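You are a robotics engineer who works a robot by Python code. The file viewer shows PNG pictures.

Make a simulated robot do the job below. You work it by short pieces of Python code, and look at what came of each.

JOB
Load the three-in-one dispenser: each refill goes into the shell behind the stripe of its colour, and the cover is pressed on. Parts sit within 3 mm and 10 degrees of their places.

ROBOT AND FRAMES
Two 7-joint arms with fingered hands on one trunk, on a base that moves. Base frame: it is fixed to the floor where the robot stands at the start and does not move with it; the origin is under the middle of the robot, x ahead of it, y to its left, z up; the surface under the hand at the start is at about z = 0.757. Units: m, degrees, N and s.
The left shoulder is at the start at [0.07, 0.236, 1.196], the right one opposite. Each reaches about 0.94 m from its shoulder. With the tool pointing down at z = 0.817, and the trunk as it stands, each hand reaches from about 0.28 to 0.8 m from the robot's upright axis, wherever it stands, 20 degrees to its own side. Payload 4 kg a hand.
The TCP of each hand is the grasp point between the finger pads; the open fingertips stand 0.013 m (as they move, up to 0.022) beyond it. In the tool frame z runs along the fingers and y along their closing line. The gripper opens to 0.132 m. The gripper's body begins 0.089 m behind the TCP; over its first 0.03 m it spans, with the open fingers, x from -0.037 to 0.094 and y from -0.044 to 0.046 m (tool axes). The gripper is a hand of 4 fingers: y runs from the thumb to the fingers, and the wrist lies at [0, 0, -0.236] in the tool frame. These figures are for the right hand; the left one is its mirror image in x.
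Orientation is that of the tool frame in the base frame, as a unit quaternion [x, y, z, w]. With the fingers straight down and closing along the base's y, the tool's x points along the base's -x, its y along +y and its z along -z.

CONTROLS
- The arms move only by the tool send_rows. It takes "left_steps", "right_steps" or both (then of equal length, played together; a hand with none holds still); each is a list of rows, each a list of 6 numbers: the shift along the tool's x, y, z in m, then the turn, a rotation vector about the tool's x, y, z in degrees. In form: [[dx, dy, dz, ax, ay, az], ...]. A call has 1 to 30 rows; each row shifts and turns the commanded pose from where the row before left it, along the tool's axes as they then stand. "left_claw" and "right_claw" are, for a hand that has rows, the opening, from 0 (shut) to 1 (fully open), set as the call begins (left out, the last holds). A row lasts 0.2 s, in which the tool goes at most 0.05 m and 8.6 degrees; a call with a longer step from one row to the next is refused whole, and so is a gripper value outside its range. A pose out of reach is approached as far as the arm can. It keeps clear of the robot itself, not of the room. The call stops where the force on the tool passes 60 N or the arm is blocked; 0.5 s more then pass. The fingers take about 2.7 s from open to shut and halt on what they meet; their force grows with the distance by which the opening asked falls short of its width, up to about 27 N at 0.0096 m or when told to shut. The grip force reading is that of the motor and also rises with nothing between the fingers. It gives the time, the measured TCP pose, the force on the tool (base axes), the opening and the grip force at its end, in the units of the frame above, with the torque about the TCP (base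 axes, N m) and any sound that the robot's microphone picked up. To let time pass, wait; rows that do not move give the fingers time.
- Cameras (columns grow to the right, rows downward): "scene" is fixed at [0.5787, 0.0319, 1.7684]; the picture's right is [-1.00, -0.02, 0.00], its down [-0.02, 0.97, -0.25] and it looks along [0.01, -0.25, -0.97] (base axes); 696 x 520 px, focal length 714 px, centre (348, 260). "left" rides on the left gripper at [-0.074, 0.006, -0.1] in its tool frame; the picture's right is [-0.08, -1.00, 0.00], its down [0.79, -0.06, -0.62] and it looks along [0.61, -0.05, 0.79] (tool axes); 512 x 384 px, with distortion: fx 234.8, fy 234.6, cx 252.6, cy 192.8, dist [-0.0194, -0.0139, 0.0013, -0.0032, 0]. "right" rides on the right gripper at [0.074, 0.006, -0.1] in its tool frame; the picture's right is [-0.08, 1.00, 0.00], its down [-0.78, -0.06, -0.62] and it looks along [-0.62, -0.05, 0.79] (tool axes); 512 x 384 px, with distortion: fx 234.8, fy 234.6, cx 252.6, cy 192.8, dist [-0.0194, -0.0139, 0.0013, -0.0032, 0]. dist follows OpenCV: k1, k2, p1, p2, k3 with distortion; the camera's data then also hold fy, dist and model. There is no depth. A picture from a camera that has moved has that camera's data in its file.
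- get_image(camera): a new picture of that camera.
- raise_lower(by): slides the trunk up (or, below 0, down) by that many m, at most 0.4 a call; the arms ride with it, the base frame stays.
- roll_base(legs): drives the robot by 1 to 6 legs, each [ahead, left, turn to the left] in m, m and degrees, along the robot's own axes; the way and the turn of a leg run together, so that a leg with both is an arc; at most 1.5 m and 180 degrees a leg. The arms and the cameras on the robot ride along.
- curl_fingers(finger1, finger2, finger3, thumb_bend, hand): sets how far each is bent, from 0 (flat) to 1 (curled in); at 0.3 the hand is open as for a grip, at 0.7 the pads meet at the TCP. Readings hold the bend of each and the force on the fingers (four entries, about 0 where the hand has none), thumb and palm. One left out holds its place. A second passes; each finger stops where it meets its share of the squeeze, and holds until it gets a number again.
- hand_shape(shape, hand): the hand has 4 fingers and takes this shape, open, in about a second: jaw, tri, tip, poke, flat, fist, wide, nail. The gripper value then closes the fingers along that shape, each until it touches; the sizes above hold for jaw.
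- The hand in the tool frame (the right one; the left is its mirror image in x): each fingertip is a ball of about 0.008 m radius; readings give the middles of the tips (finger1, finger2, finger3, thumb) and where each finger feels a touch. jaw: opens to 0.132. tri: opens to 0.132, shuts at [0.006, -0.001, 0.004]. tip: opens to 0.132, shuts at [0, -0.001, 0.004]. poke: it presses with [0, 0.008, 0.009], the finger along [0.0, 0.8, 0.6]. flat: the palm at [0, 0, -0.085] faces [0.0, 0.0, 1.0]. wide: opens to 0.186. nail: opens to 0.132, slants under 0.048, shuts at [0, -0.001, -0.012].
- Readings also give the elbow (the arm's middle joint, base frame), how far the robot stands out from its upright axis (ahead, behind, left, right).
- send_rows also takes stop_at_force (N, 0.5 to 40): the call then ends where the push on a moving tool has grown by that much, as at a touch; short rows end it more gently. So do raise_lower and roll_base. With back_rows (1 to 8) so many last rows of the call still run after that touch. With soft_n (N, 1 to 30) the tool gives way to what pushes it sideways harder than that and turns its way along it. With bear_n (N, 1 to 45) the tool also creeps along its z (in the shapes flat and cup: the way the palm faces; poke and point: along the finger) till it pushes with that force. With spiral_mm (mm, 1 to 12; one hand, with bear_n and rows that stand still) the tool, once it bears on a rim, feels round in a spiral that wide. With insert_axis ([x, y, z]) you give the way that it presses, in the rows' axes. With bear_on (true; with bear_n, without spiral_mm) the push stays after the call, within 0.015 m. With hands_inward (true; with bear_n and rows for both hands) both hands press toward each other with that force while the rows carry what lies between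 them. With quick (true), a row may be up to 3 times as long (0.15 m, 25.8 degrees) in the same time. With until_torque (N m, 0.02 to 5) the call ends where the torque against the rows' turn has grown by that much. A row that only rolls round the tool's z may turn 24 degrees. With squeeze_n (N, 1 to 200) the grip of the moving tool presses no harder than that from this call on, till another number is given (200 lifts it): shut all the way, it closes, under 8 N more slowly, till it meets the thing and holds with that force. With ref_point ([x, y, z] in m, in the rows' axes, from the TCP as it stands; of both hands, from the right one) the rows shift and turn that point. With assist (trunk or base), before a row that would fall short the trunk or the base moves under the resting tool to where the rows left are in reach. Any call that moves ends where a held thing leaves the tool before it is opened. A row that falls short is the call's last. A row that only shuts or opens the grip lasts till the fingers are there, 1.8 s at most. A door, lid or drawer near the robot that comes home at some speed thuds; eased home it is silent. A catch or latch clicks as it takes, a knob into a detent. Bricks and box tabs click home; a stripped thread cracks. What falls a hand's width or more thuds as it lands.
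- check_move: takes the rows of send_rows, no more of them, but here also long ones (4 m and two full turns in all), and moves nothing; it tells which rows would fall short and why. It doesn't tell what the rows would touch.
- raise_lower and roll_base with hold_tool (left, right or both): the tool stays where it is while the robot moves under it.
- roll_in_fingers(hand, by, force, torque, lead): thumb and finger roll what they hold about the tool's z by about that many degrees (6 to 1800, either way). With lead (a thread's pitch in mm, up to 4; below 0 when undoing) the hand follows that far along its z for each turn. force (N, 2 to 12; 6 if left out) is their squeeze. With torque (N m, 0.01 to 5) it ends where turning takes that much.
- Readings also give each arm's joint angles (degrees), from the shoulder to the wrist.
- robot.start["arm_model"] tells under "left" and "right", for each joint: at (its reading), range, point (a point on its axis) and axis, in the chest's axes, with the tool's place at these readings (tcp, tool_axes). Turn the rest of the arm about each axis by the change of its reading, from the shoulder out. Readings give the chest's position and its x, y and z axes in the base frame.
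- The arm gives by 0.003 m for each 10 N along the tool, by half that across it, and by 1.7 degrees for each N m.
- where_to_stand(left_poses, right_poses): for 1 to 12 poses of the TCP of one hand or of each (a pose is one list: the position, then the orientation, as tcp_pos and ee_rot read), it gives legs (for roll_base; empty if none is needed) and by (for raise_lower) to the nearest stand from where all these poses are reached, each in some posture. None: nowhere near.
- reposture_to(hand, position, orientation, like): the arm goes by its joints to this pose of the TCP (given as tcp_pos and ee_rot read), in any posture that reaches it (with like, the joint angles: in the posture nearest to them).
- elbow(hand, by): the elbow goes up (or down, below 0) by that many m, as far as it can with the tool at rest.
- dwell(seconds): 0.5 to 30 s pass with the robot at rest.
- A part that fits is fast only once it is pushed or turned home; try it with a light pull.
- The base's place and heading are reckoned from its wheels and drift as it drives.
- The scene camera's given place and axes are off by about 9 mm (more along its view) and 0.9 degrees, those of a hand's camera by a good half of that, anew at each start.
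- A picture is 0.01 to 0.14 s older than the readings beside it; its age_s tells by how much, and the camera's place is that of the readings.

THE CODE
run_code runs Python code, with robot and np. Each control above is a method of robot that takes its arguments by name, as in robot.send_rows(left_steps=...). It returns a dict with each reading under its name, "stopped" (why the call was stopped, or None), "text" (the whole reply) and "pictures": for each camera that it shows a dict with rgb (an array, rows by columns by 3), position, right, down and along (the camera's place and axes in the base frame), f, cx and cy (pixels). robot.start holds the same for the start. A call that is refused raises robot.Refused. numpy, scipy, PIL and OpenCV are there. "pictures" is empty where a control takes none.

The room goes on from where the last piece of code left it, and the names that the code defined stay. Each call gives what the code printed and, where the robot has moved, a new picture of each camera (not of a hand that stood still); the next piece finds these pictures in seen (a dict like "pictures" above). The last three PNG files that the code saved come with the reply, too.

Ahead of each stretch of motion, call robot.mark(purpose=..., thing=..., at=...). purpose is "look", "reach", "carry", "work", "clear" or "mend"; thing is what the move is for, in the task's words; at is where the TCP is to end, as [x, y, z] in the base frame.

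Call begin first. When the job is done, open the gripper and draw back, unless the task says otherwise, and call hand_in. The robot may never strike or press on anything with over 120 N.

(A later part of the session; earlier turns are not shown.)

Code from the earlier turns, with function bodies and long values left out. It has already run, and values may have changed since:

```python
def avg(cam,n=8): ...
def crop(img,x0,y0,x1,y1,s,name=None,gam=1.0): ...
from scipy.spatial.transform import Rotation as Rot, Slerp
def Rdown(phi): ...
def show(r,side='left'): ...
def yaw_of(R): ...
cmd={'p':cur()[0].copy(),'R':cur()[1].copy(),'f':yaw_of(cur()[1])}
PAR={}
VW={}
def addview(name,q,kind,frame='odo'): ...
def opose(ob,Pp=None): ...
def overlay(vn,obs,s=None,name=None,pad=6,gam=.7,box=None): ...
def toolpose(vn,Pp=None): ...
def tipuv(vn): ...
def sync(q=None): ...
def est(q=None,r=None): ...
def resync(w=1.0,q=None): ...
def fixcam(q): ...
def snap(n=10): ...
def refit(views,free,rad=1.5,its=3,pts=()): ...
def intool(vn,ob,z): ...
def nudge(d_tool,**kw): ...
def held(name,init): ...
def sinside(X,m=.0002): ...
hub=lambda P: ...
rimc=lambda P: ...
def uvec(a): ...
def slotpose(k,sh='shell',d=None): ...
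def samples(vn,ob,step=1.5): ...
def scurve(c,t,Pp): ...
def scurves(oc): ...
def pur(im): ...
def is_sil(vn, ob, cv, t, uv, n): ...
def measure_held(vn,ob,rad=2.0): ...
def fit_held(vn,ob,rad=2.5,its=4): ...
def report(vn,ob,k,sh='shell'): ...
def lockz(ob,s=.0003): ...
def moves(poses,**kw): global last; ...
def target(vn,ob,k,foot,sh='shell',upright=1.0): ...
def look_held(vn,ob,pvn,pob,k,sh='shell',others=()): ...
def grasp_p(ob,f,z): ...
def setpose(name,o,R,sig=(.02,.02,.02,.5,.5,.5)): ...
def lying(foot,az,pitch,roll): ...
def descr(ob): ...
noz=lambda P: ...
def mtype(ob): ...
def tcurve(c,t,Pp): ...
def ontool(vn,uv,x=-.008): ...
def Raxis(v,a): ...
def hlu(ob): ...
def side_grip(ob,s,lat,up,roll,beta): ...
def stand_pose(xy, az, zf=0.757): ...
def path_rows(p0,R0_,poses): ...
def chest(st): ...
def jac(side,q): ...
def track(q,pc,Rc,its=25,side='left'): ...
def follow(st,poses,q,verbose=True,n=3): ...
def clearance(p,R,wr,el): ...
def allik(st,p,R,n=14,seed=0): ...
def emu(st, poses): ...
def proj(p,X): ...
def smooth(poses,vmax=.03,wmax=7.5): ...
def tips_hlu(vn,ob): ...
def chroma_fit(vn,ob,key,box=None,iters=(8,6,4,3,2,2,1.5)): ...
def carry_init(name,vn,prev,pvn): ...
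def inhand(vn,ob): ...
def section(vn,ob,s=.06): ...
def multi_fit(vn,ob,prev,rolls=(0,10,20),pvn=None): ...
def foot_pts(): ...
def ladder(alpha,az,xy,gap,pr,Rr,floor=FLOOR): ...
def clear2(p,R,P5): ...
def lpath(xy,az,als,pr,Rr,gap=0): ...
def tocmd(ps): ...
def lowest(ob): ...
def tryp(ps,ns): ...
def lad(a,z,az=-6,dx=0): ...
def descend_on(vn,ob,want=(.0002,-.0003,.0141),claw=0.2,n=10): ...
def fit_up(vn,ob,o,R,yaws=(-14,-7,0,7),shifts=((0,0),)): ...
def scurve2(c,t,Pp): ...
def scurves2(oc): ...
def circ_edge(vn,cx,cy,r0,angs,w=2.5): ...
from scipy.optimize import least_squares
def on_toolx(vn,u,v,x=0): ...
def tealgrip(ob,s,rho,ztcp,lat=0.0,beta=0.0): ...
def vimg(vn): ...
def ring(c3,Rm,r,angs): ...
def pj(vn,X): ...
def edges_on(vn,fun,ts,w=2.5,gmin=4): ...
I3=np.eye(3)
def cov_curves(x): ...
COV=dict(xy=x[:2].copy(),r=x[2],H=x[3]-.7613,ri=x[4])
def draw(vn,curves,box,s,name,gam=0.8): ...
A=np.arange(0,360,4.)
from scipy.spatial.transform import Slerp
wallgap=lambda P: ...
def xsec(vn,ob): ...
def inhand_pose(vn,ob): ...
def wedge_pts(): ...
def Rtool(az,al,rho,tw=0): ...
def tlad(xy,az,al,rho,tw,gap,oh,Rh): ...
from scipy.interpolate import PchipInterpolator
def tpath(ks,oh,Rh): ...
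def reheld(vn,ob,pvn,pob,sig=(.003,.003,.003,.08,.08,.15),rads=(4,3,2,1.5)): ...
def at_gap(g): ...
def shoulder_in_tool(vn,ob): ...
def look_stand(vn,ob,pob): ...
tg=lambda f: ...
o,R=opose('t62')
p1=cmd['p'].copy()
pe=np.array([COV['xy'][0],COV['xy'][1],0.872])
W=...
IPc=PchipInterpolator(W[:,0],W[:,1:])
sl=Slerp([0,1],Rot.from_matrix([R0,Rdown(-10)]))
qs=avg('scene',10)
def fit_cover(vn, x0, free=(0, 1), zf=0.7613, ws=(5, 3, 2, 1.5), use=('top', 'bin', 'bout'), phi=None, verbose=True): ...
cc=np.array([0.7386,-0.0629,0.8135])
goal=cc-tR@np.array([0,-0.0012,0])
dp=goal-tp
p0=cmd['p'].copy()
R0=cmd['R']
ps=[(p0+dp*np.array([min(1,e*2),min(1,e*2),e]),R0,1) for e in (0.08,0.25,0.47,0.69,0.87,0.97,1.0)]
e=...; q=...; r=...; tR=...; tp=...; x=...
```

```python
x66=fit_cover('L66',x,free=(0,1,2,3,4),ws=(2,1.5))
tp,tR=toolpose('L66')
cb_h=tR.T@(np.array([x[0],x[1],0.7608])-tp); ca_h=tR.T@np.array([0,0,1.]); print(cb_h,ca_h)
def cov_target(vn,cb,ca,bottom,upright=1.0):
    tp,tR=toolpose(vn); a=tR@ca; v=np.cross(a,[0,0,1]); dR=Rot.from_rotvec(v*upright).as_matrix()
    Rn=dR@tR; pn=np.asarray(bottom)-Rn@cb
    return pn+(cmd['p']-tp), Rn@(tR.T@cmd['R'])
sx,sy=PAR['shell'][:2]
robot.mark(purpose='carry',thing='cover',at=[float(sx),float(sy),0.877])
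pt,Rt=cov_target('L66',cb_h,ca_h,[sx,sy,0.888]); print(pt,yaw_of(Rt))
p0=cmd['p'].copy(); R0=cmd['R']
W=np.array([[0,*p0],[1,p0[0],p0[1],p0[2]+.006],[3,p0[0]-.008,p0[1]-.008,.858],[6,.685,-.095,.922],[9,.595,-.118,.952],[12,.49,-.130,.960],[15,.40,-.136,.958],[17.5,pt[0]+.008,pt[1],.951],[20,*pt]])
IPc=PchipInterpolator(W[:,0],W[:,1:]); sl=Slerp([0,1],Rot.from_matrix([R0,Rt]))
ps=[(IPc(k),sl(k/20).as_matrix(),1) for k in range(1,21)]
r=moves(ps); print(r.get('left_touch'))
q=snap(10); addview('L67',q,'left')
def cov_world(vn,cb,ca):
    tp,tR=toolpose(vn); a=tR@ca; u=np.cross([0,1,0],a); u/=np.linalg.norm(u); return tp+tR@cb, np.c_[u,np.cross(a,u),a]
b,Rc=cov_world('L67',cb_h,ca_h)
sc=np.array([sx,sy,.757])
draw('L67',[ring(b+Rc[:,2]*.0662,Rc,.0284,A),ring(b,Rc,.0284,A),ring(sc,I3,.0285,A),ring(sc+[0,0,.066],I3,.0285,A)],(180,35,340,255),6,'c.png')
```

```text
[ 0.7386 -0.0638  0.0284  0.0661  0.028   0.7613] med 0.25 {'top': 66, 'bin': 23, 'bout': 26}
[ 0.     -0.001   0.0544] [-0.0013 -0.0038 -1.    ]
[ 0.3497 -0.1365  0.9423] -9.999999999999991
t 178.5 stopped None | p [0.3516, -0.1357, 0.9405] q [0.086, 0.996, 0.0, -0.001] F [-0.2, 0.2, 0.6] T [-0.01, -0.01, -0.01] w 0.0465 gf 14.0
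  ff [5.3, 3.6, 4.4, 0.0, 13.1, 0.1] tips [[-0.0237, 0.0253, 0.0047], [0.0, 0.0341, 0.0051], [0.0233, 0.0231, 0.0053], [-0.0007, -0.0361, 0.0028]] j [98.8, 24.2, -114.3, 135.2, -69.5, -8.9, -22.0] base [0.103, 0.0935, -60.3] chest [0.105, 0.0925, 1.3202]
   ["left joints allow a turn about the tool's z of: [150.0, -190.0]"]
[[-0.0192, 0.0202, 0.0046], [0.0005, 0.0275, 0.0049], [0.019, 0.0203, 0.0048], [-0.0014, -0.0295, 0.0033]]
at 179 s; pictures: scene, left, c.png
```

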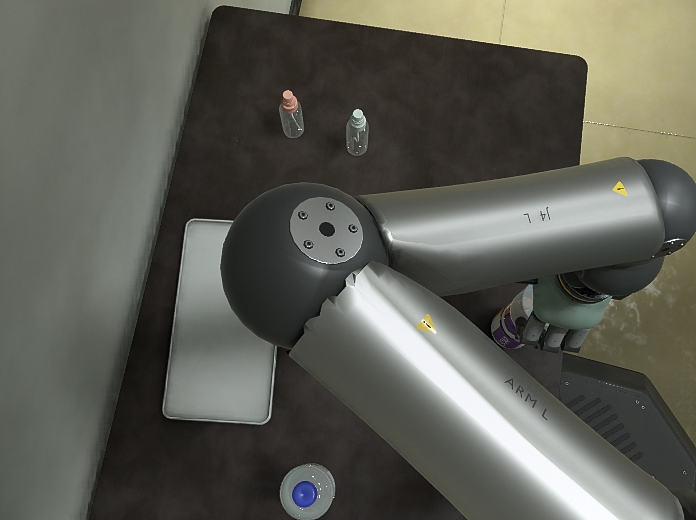

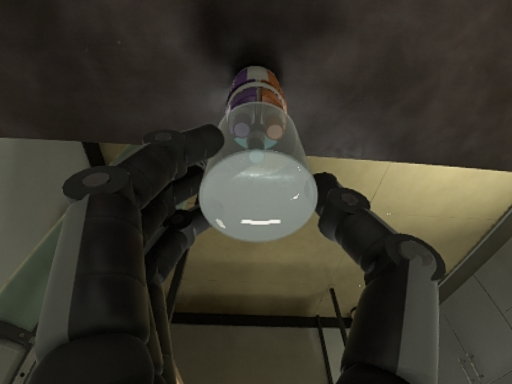

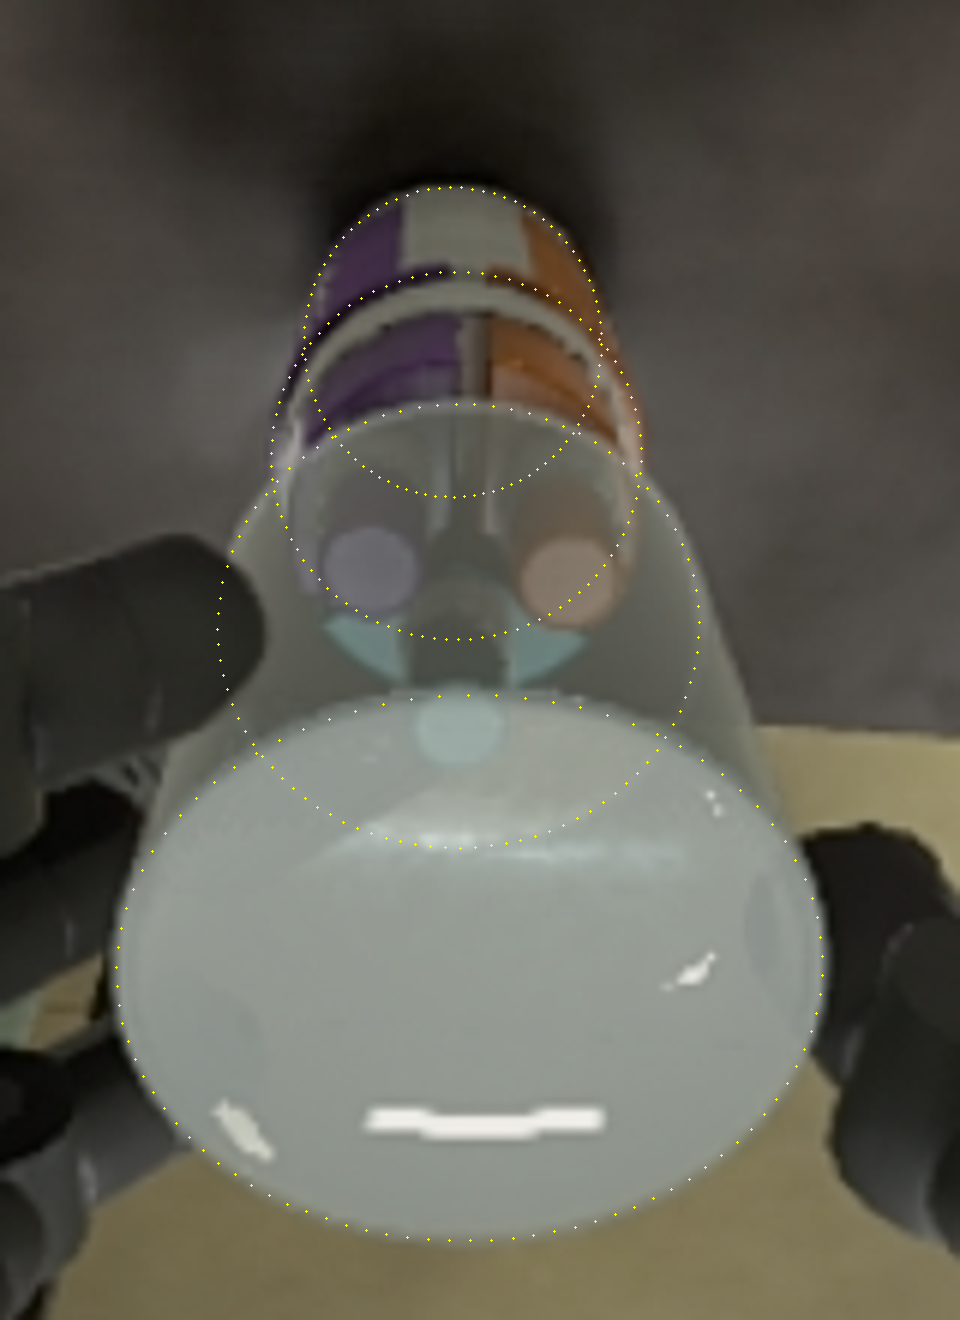

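```python
import io,contextlib
def cov_report(vn,cb,ca,name='c.png',box=(180,35,340,255)):
    VW[vn]['occ']=['pin','oin','tin']
    with contextlib.redirect_stdout(io.StringIO()) as f:
        for rad in (2.5,1.5): refit({vn:['shell']},['v_'+vn],rad=rad,its=3)
    print(f.getvalue().splitlines()[-1],'view corr',PAR['v_'+vn])
    b,Rc=cov_world(vn,cb,ca)
    print('cover bottom - shell axis (mm)',np.round((b[:2]-PAR['shell'][:2])*1e3,2),'above shoulder',round((b[2]-.757-.066)*1e3,1),'above rim',round((b[2]-.757-.0773)*1e3,1),'tilt',np.round(np.degrees(Rc[:2,2]),2))
    sc=np.array([*PAR['shell'][:2],.757])
    draw(vn,[ring(b+Rc[:,2]*.0662,Rc,.0284,A),ring(b,Rc,.0284,A),ring(sc,I3,.0285,A),ring(sc+[0,0,.066],I3,.0285,A)],box,6,name)
cov_report('L67',cb_h,ca_h)
overlay('L67',['shell'],10,'ov.png',box=(210,55,305,160))
```

```text
edges 99 med 0.3019492275863752 pts rms 0 view corr [-0.0005  0.0001  0.0003  0.0003 -0.0001  0.0001]
cover bottom - shell axis (mm) [0.07 0.49] above shoulder 63.5 above rim 52.2 tilt [ 0.19 -0.2 ]
at 179 s; pictures: c.png, ov.png
```

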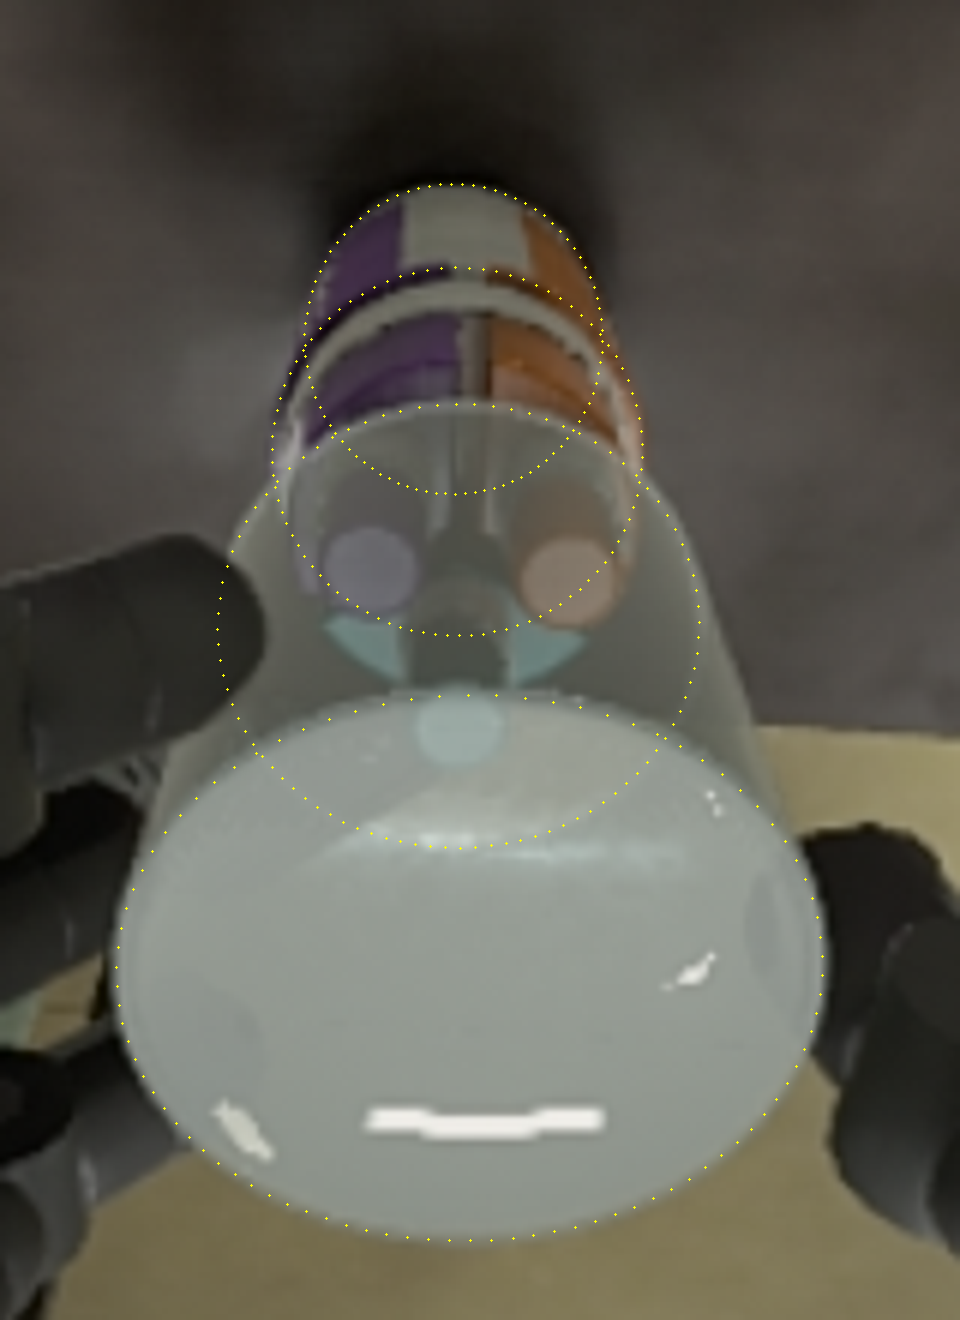

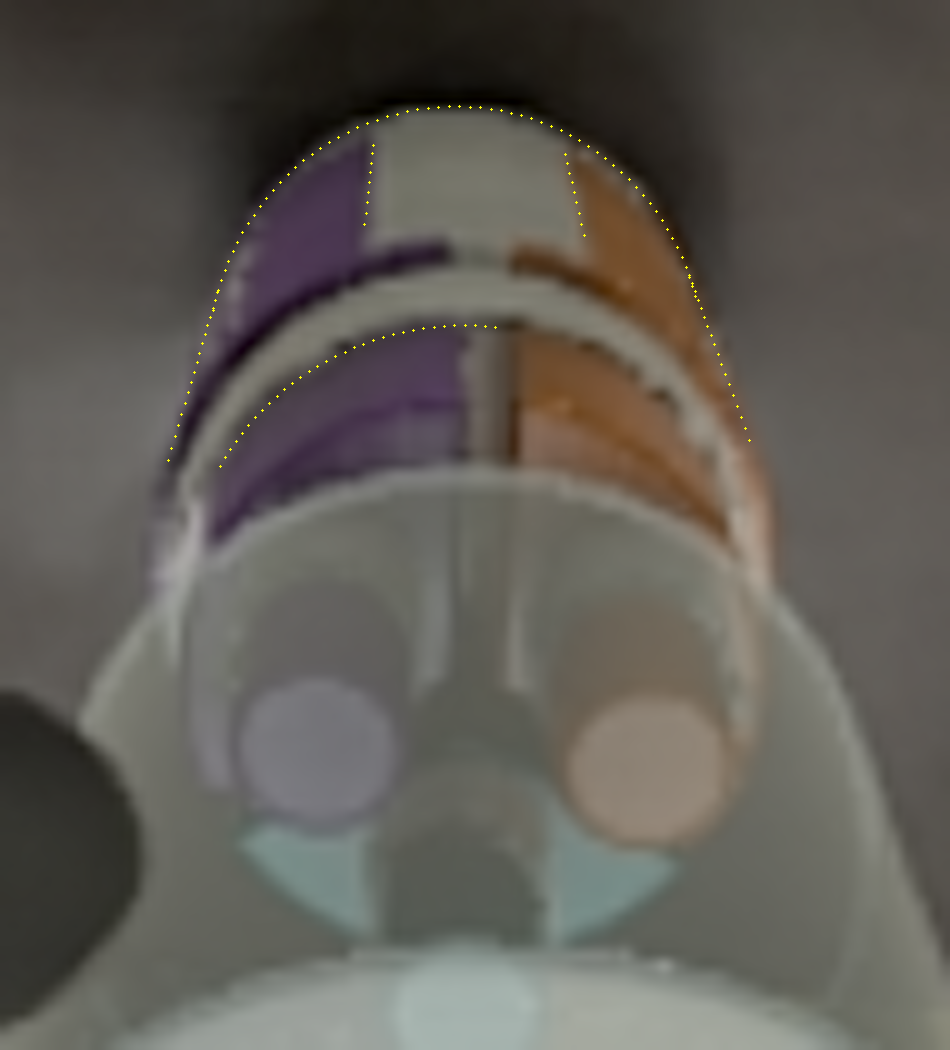

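```python
ZR=.757+.0773
pt,Rt=cov_target('L67',cb_h,ca_h,[sx,sy,ZR+.020])
r=moves([(pt,Rt,7)],stop_at_force=2); print(r.get('left_touch'))
q=snap(10); addview('L68',q,'left')
cov_report('L68',cb_h,ca_h)
```

```text
t 180.4 stopped None | p [0.3512, -0.1363, 0.91] q [0.086, 0.996, 0.0, -0.001] F [-0.2, 0.6, 0.3] T [0.01, 0.01, 0.0] w 0.0465 gf 14.4
  ff [5.3, 3.5, 4.5, 0.0, 13.1, 0.1] tips [[-0.0237, 0.0253, 0.0047], [0.0, 0.0341, 0.0051], [0.0233, 0.0231, 0.0053], [-0.0007, -0.0361, 0.0028]] j [94.5, 23.4, -116.9, 132.1, -68.0, -13.6, -24.6] base [0.103, 0.0935, -60.3] chest [0.1051, 0.0924, 1.3202]
   ["left joints allow a turn about the tool's z of: [150.0, -200.0]"]
[[-0.0202, 0.0202, 0.0052], [-0.0004, 0.0277, 0.0049], [0.0187, 0.0202, 0.0048], [-0.0013, -0.0303, 0.0033]]
edges 112 med 0.29660253297329436 pts rms 0 view corr [-0.0002  0.0007  0.0001  0.0007 -0.0001 -0.    ]
cover bottom - shell axis (mm) [-0.22  1.25] above shoulder 31.9 above rim 20.6 tilt [ 0.16 -0.21]
at 180 s; pictures: scene, left, c.png
```

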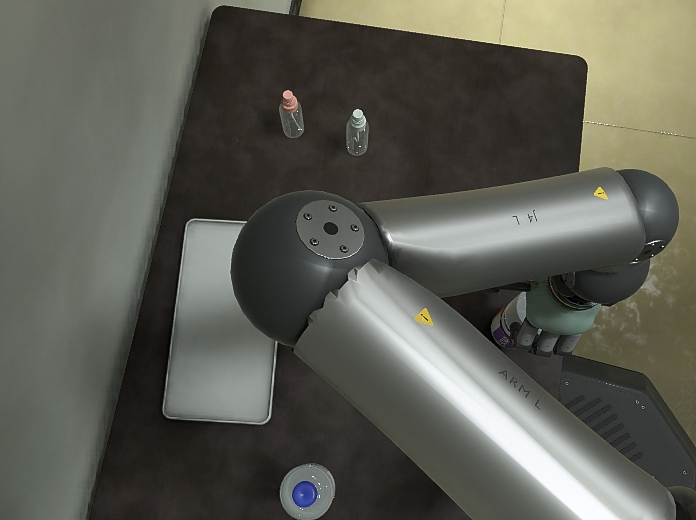

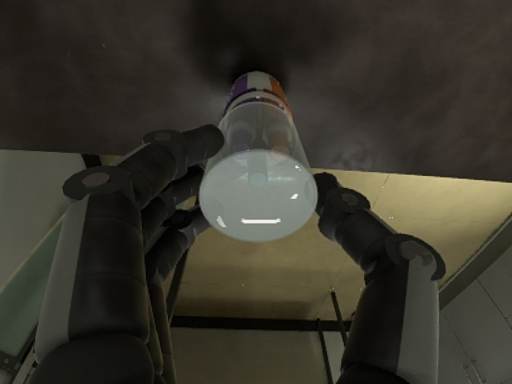

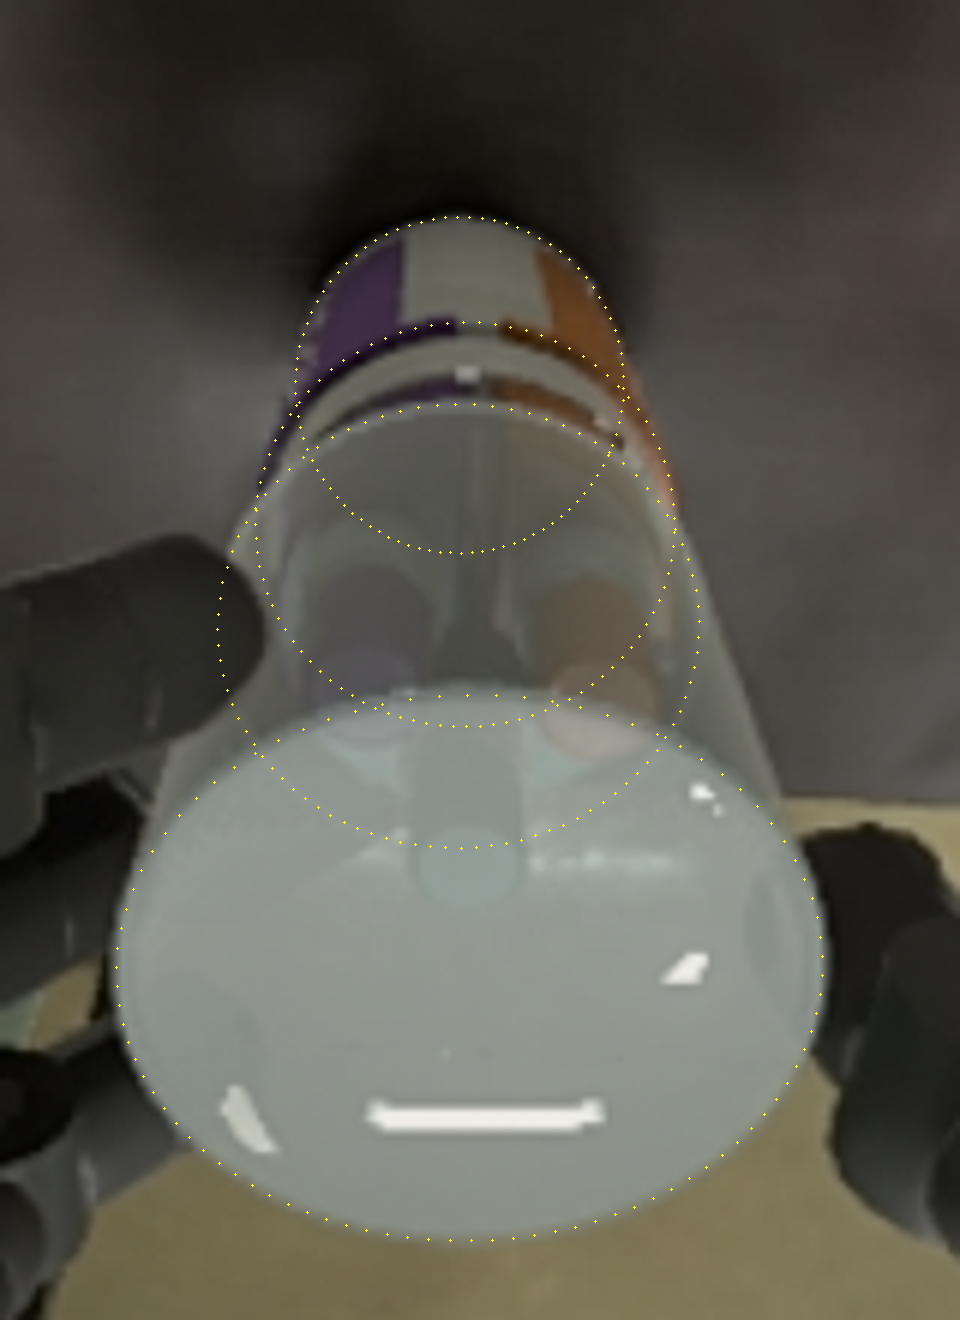

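```python
pa,Ra=cov_target('L68',cb_h,ca_h,[sx,sy,ZR+.018]); pb,Rb=cov_target('L68',cb_h,ca_h,[sx,sy,ZR+.003])
r=moves([(pa,Ra,1),(pb,Rb,4)],stop_at_force=2); print(r.get('left_touch'))
q=snap(10); addview('L69',q,'left')
cov_report('L69',cb_h,ca_h)
crop(q['rgb'],205,65,310,165,10,'c2.png',gam=.7)
```

```text
t 181.7 stopped None | p [0.3524, -0.1369, 0.8926] q [0.086, 0.996, -0.004, 0.004] F [0.1, -0.6, -0.7] T [-0.02, -0.01, -0.01] w 0.0465 gf 14.2
  ff [4.9, 4.7, 4.5, 0.1, 13.8, 0.0] tips [[-0.0237, 0.0253, 0.0047], [0.0003, 0.033, 0.0049], [0.0233, 0.0231, 0.0053], [-0.0007, -0.0361, 0.0028]] j [92.6, 22.5, -118.7, 130.3, -67.0, -16.3, -25.7] base [0.103, 0.0935, -60.3] chest [0.1054, 0.0925, 1.3211]
   ["left joints allow a turn about the tool's z of: [150.0, -200.0]"]
[[-0.02, 0.02, 0.0045], [-0.0001, 0.0279, 0.0051], [0.0191, 0.0197, 0.0049], [-0.0012, -0.0296, 0.0028]]
edges 97 med 0.2645791694959964 pts rms 0 view corr [-0.0004  0.0008 -0.      0.0005  0.0006 -0.0002]
cover bottom - shell axis (mm) [ 1.06 -0.63] above shoulder 15.2 above rim 3.9 tilt [-0.31  0.28]
at 182 s; pictures: scene, left, c.png, c2.png
```

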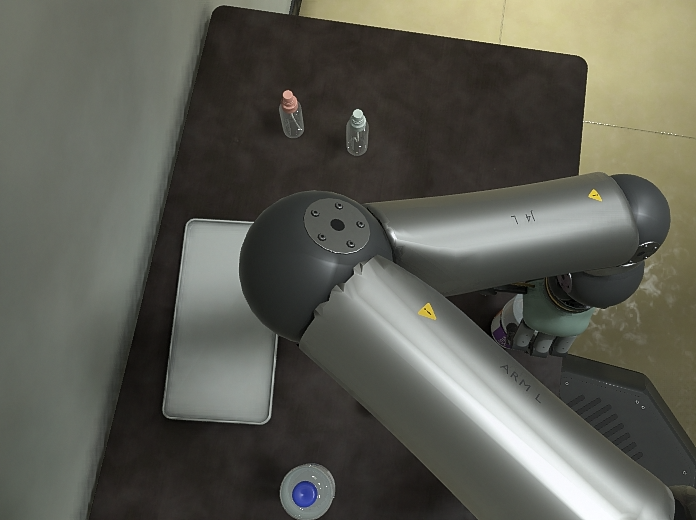

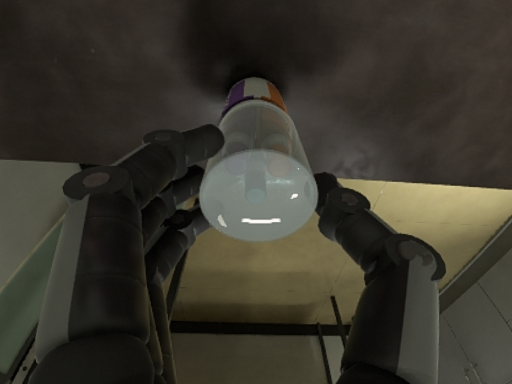

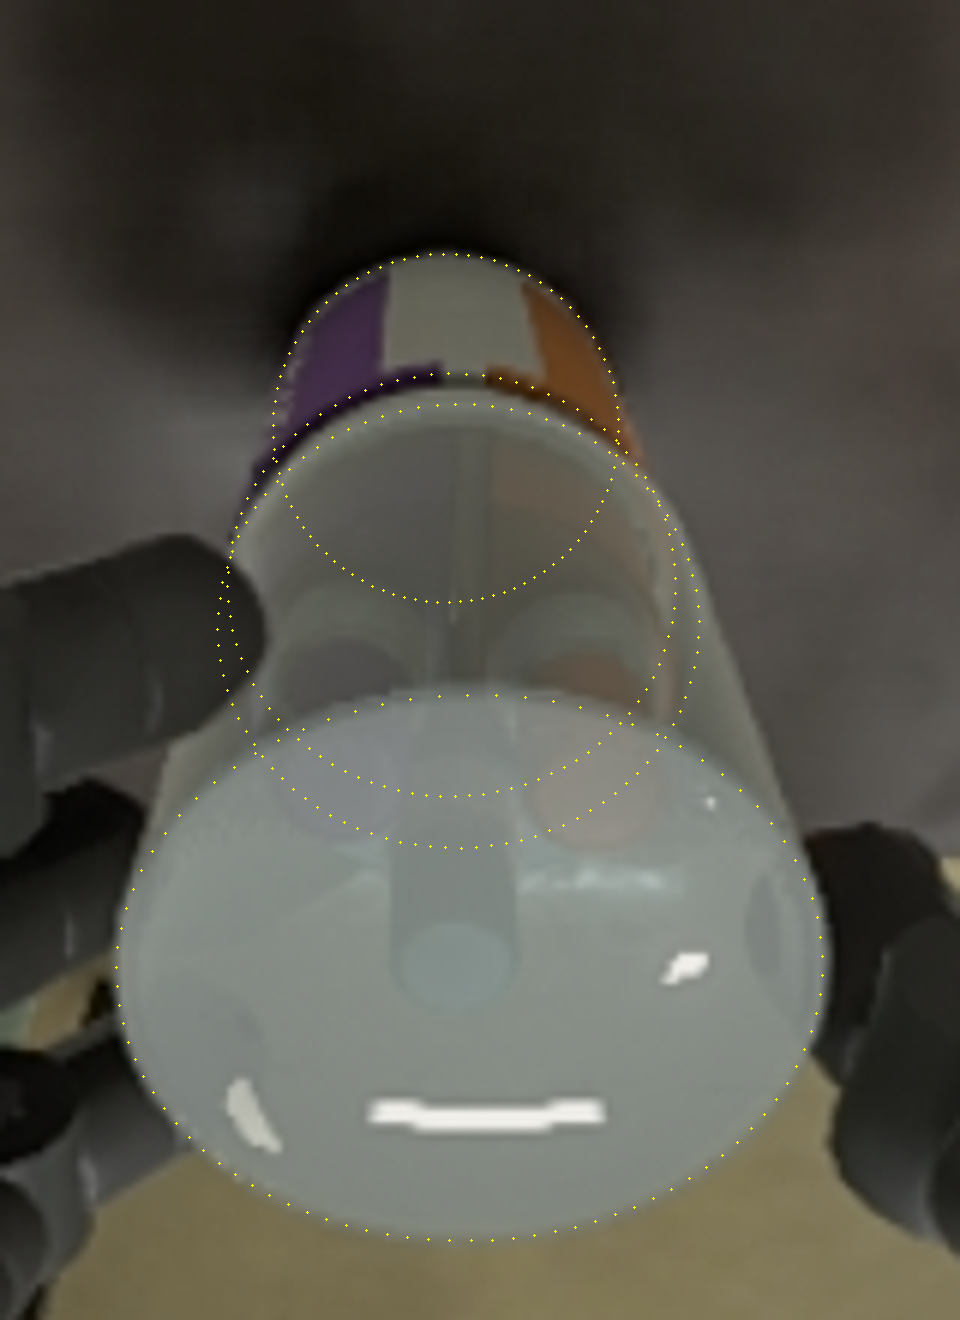

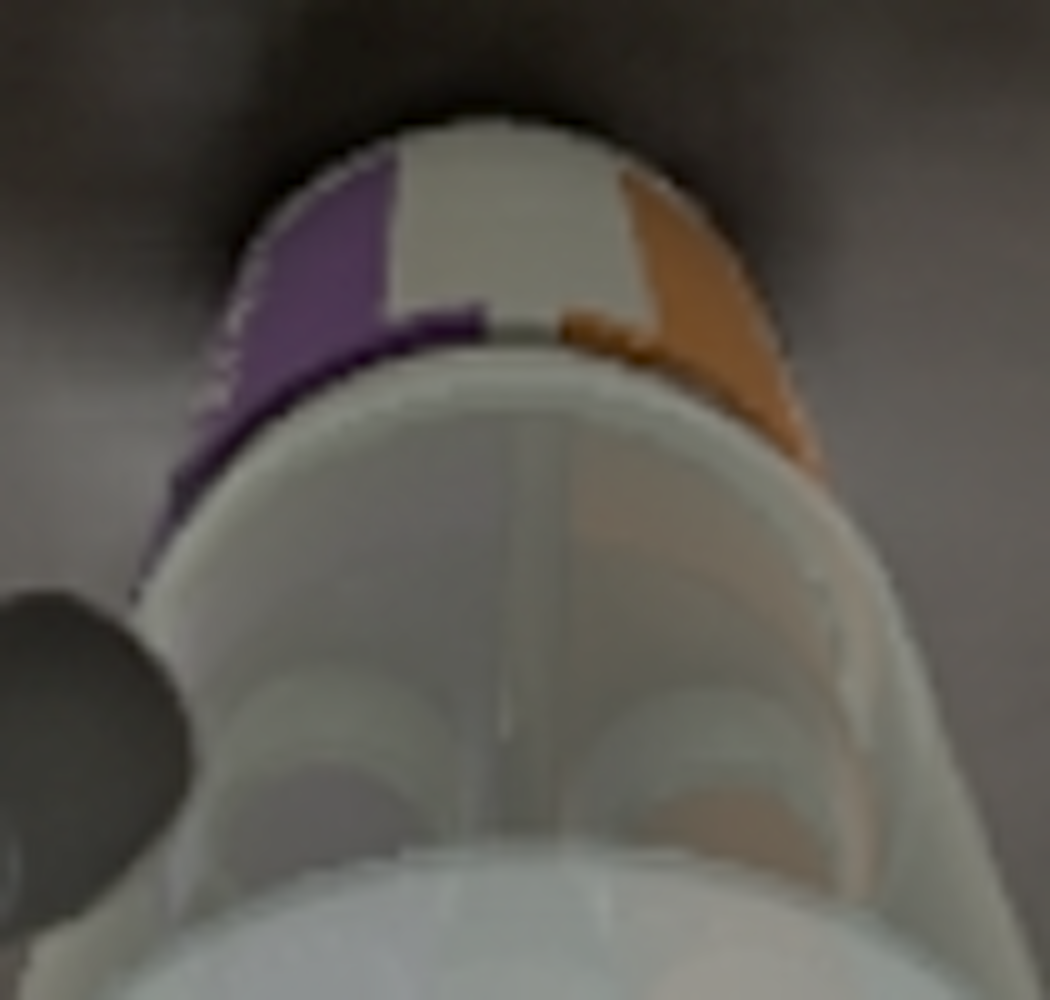

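```python
b,Rc=cov_world('L69',cb_h,ca_h)
tx,ty=sx+0.25*(b[0]-sx),sy+0.25*(b[1]-sy)
pa,Ra=cov_target('L69',cb_h,ca_h,[tx,ty,ZR+.002],upright=0); pb,Rb=cov_target('L69',cb_h,ca_h,[tx,ty,ZR-.0125],upright=0)
r=moves([(pa,Ra,2),(pb,Rb,8)],stop_at_force=3); print(r.get('left_touch')); print([l for l in r['text'].splitlines() if 'sound' in l.lower() or 'click' in l.lower() or 'heard' in l.lower()])
q=snap(10); addview('L70',q,'left')
cov_report('L70',cb_h,ca_h)
crop(q['rgb'],205,65,310,165,10,'c2.png',gam=.7)
```

```text
t 184.1 stopped None | p [0.3512, -0.1355, 0.8778] q [0.086, 0.996, -0.004, 0.004] F [0.3, -0.5, 0.0] T [-0.03, 0.0, 0.01] w 0.0465 gf 14.2
  ff [4.9, 4.6, 4.4, 0.0, 14.1, 0.0] tips [[-0.0237, 0.0253, 0.0047], [0.0003, 0.033, 0.0049], [0.0233, 0.0231, 0.0053], [-0.0007, -0.0361, 0.0028]] j [90.5, 22.1, -119.8, 128.8, -66.1, -18.5, -26.9] base [0.103, 0.0935, -60.3] chest [0.1054, 0.0925, 1.3211]
   ["left joints allow a turn about the tool's z of: [150.0, -200.0]"]
[[-0.0211, 0.0197, 0.0047], [0.0001, 0.0272, 0.005], [0.0197, 0.0194, 0.0048], [-0.001, -0.0304, 0.0032]]
[]
edges 137 med 0.31135206976969526 pts rms 0 view corr [-0.001   0.0005  0.001   0.0012 -0.0014  0.0003]
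cover bottom - shell axis (mm) [-0.72  0.65] above shoulder 0.7 above rim -10.6 tilt [-0.46  0.26]
at 184 s; pictures: scene, left, c.png, c2.png
```

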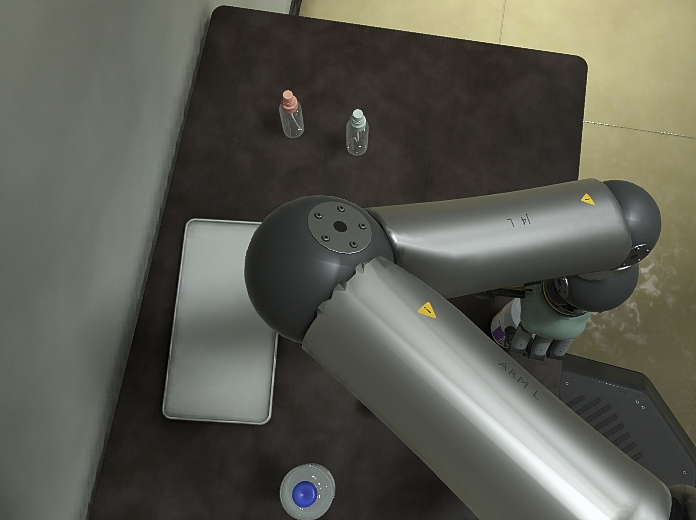

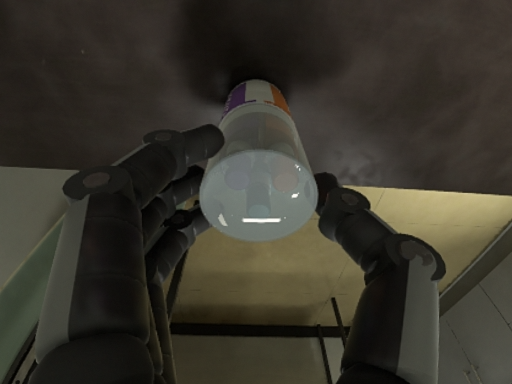

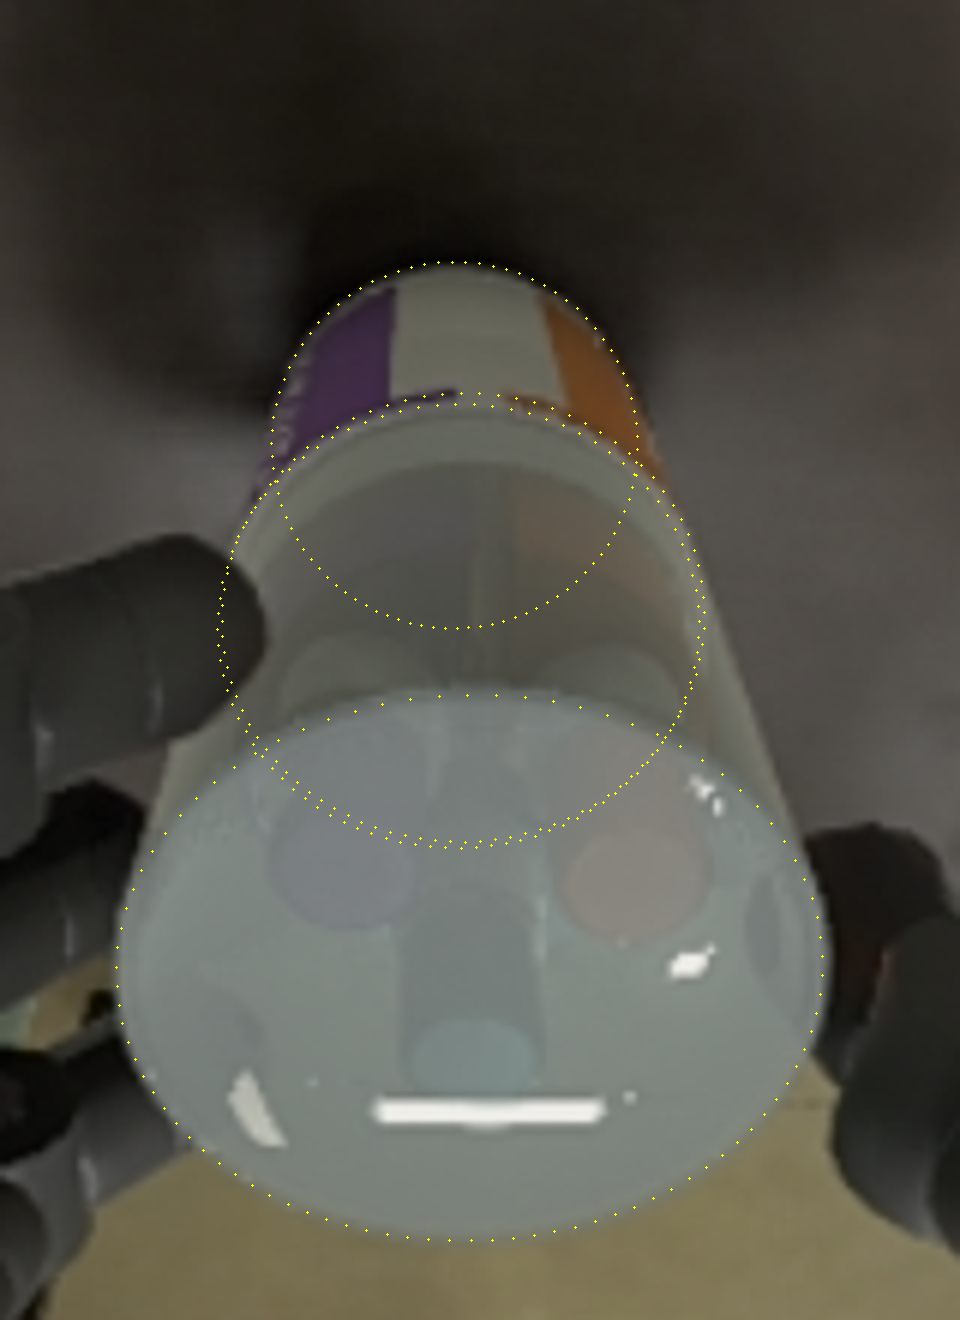

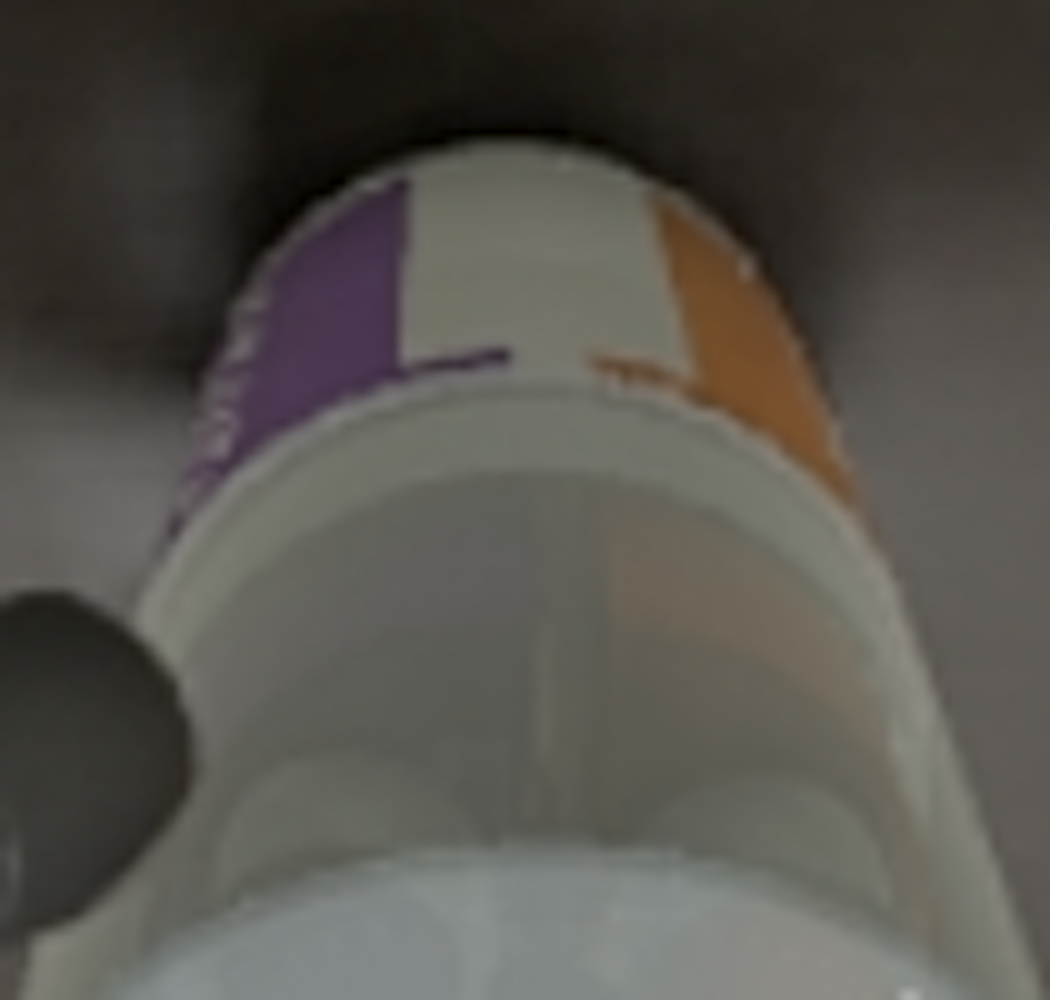

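```python
robot.mark(purpose='work',thing='cover',at=[0.351,-0.1355,0.876])
p0=cmd['p'].copy(); R0=cmd['R']
r=moves([(p0+[0,0,-.001],R0,2),(p0+[0,0,-.011],R0,12)],stop_at_force=20,squeeze_n=25,left_claw=0.0); print(r.get('left_touch')); print(r['text'][:900])
print([k for k in r.keys()])
q=snap(10); addview('L71',q,'left')
cov_report('L71',cb_h,ca_h)
crop(q['rgb'],205,65,310,165,10,'c2.png',gam=.7)
```

```text
t 187.2 stopped stopped in row 13 (left hand): the force on the tool changed by as much as was asked; the commanded pose now lies on the row's line, as far along as the tool got | p [0.3523, -0.1363, 0.8763] q [0.086, 0.996, -0.003, 0.004] F [0.9, -0.7, 3.2] T [0.06, 0.0, -0.01] w 0.0462 gf 24.8
  ff [10.0, 8.4, 9.2, 0.1, 26.2, 0.0] tips [[-0.0227, 0.0239, 0.0052], [0.0003, 0.033, 0.0049], [0.023, 0.0231, 0.0049], [-0.0007, -0.0361, 0.0028]] j [90.3, 22.2, -119.7, 128.2, -66.1, -18.2, -27.5] base [0.103, 0.0935, -60.3] chest [0.1055, 0.0924, 1.3209]
   ["left joints allow a turn about the tool's z of: [150.0, -200.0]", 'heard: snap', "stopped in row 13 (left hand): the force on the tool changed by as much as was asked; the commanded pose now lies on the row's line, as far along as the tool got"]
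[[-0.0198, 0.0199, 0.0047], [-0.0004, 0.0272, 0.0046], [0.0203, 0.0187, 0.0042], [-0.0008, -0.03, 0.0028]]
time_s: 187.2
left_tcp_pos: [0.3523, -0.1363, 0.8763]
left_ee_rot: [0.086, 0.996, -0.003, 0.004]
left_force: [0.9, -0.7, 3.2]
left_wrist_torque: [0.06, 0.0, -0.01]
left_gripper_width: 0.0462
left_finger_force: 24.8
left_shape: jaw
left_bend: [0.6, 0.55, 0.61, 0.53]
left_finger forces: [10.0, 8.4, 9.2, 0.1, 26.2, 0.0]
left_fingertips: [[-0.0227, 0.0239, 0.0052], [0.0003, 0.033, 0.0049], [0.023, 0.0231, 0.0049], [-0.0007, -0.0361, 0.0028]]
left_touch: [[-0.0198, 0.0199, 0.0047], [-0.0004, 0.0272, 0.0046], [0.0203, 0.0187, 0.0042], [-0.0008, -0.03, 0.0028]]
left_joint angles: [90.3, 22.2, -119.7, 128.2, -66.1, -18.2, -27.5]
left_elbow: [0.5996, -0.0832, 1.3071]
right_tcp_pos: [0.0264, -0.4842, 1.1531]
right_ee_rot: [0.501, 0.865, 0.001, 0.0]
right_force: [-1.1, -0.3, 0.7]
right_wrist_torque: [0.01, -0.03, 0.01]
right_gripper_width: 0.1317
right_finger_force: 0.1
right_shape: jaw
right_bend:
['stopped', 'text', 'time_s', 'left_tcp_pos', 'left_ee_rot', 'left_force', 'left_wrist_torque', 'left_gripper_width', 'left_finger_force', 'left_shape', 'left_bend', 'left_finger forces', 'left_fingertips', 'left_touch', 'left_joint angles', 'left_elbow', 'right_tcp_pos', 'right_ee_rot', 'right_force', 'right_wrist_torque', 'right_gripper_width', 'right_finger_force', 'right_shape', 'right_bend', 'right_finger forces', 'right_fingertips', 'right_joint angles', 'right_elbow', "left joints allow a turn about the tool's z of", 'trunk travel left (down, up)', 'robot x, y, heading', 'stands out', 'chest position', 'chest axes', 'heard', 'stopped in row 13 (left hand)', 'pictures']
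edges 129 med 0.2953151200618231 pts rms 0 view corr [-0.0011  0.0017  0.0004  0.0019 -0.     -0.0002]
cover bottom - shell axis (mm) [-0.17  0.2 ] above shoulder -1.5 above rim -12.8 tilt [-0.39  0.07]
at 187 s; pictures: scene, c.png, c2.png
```

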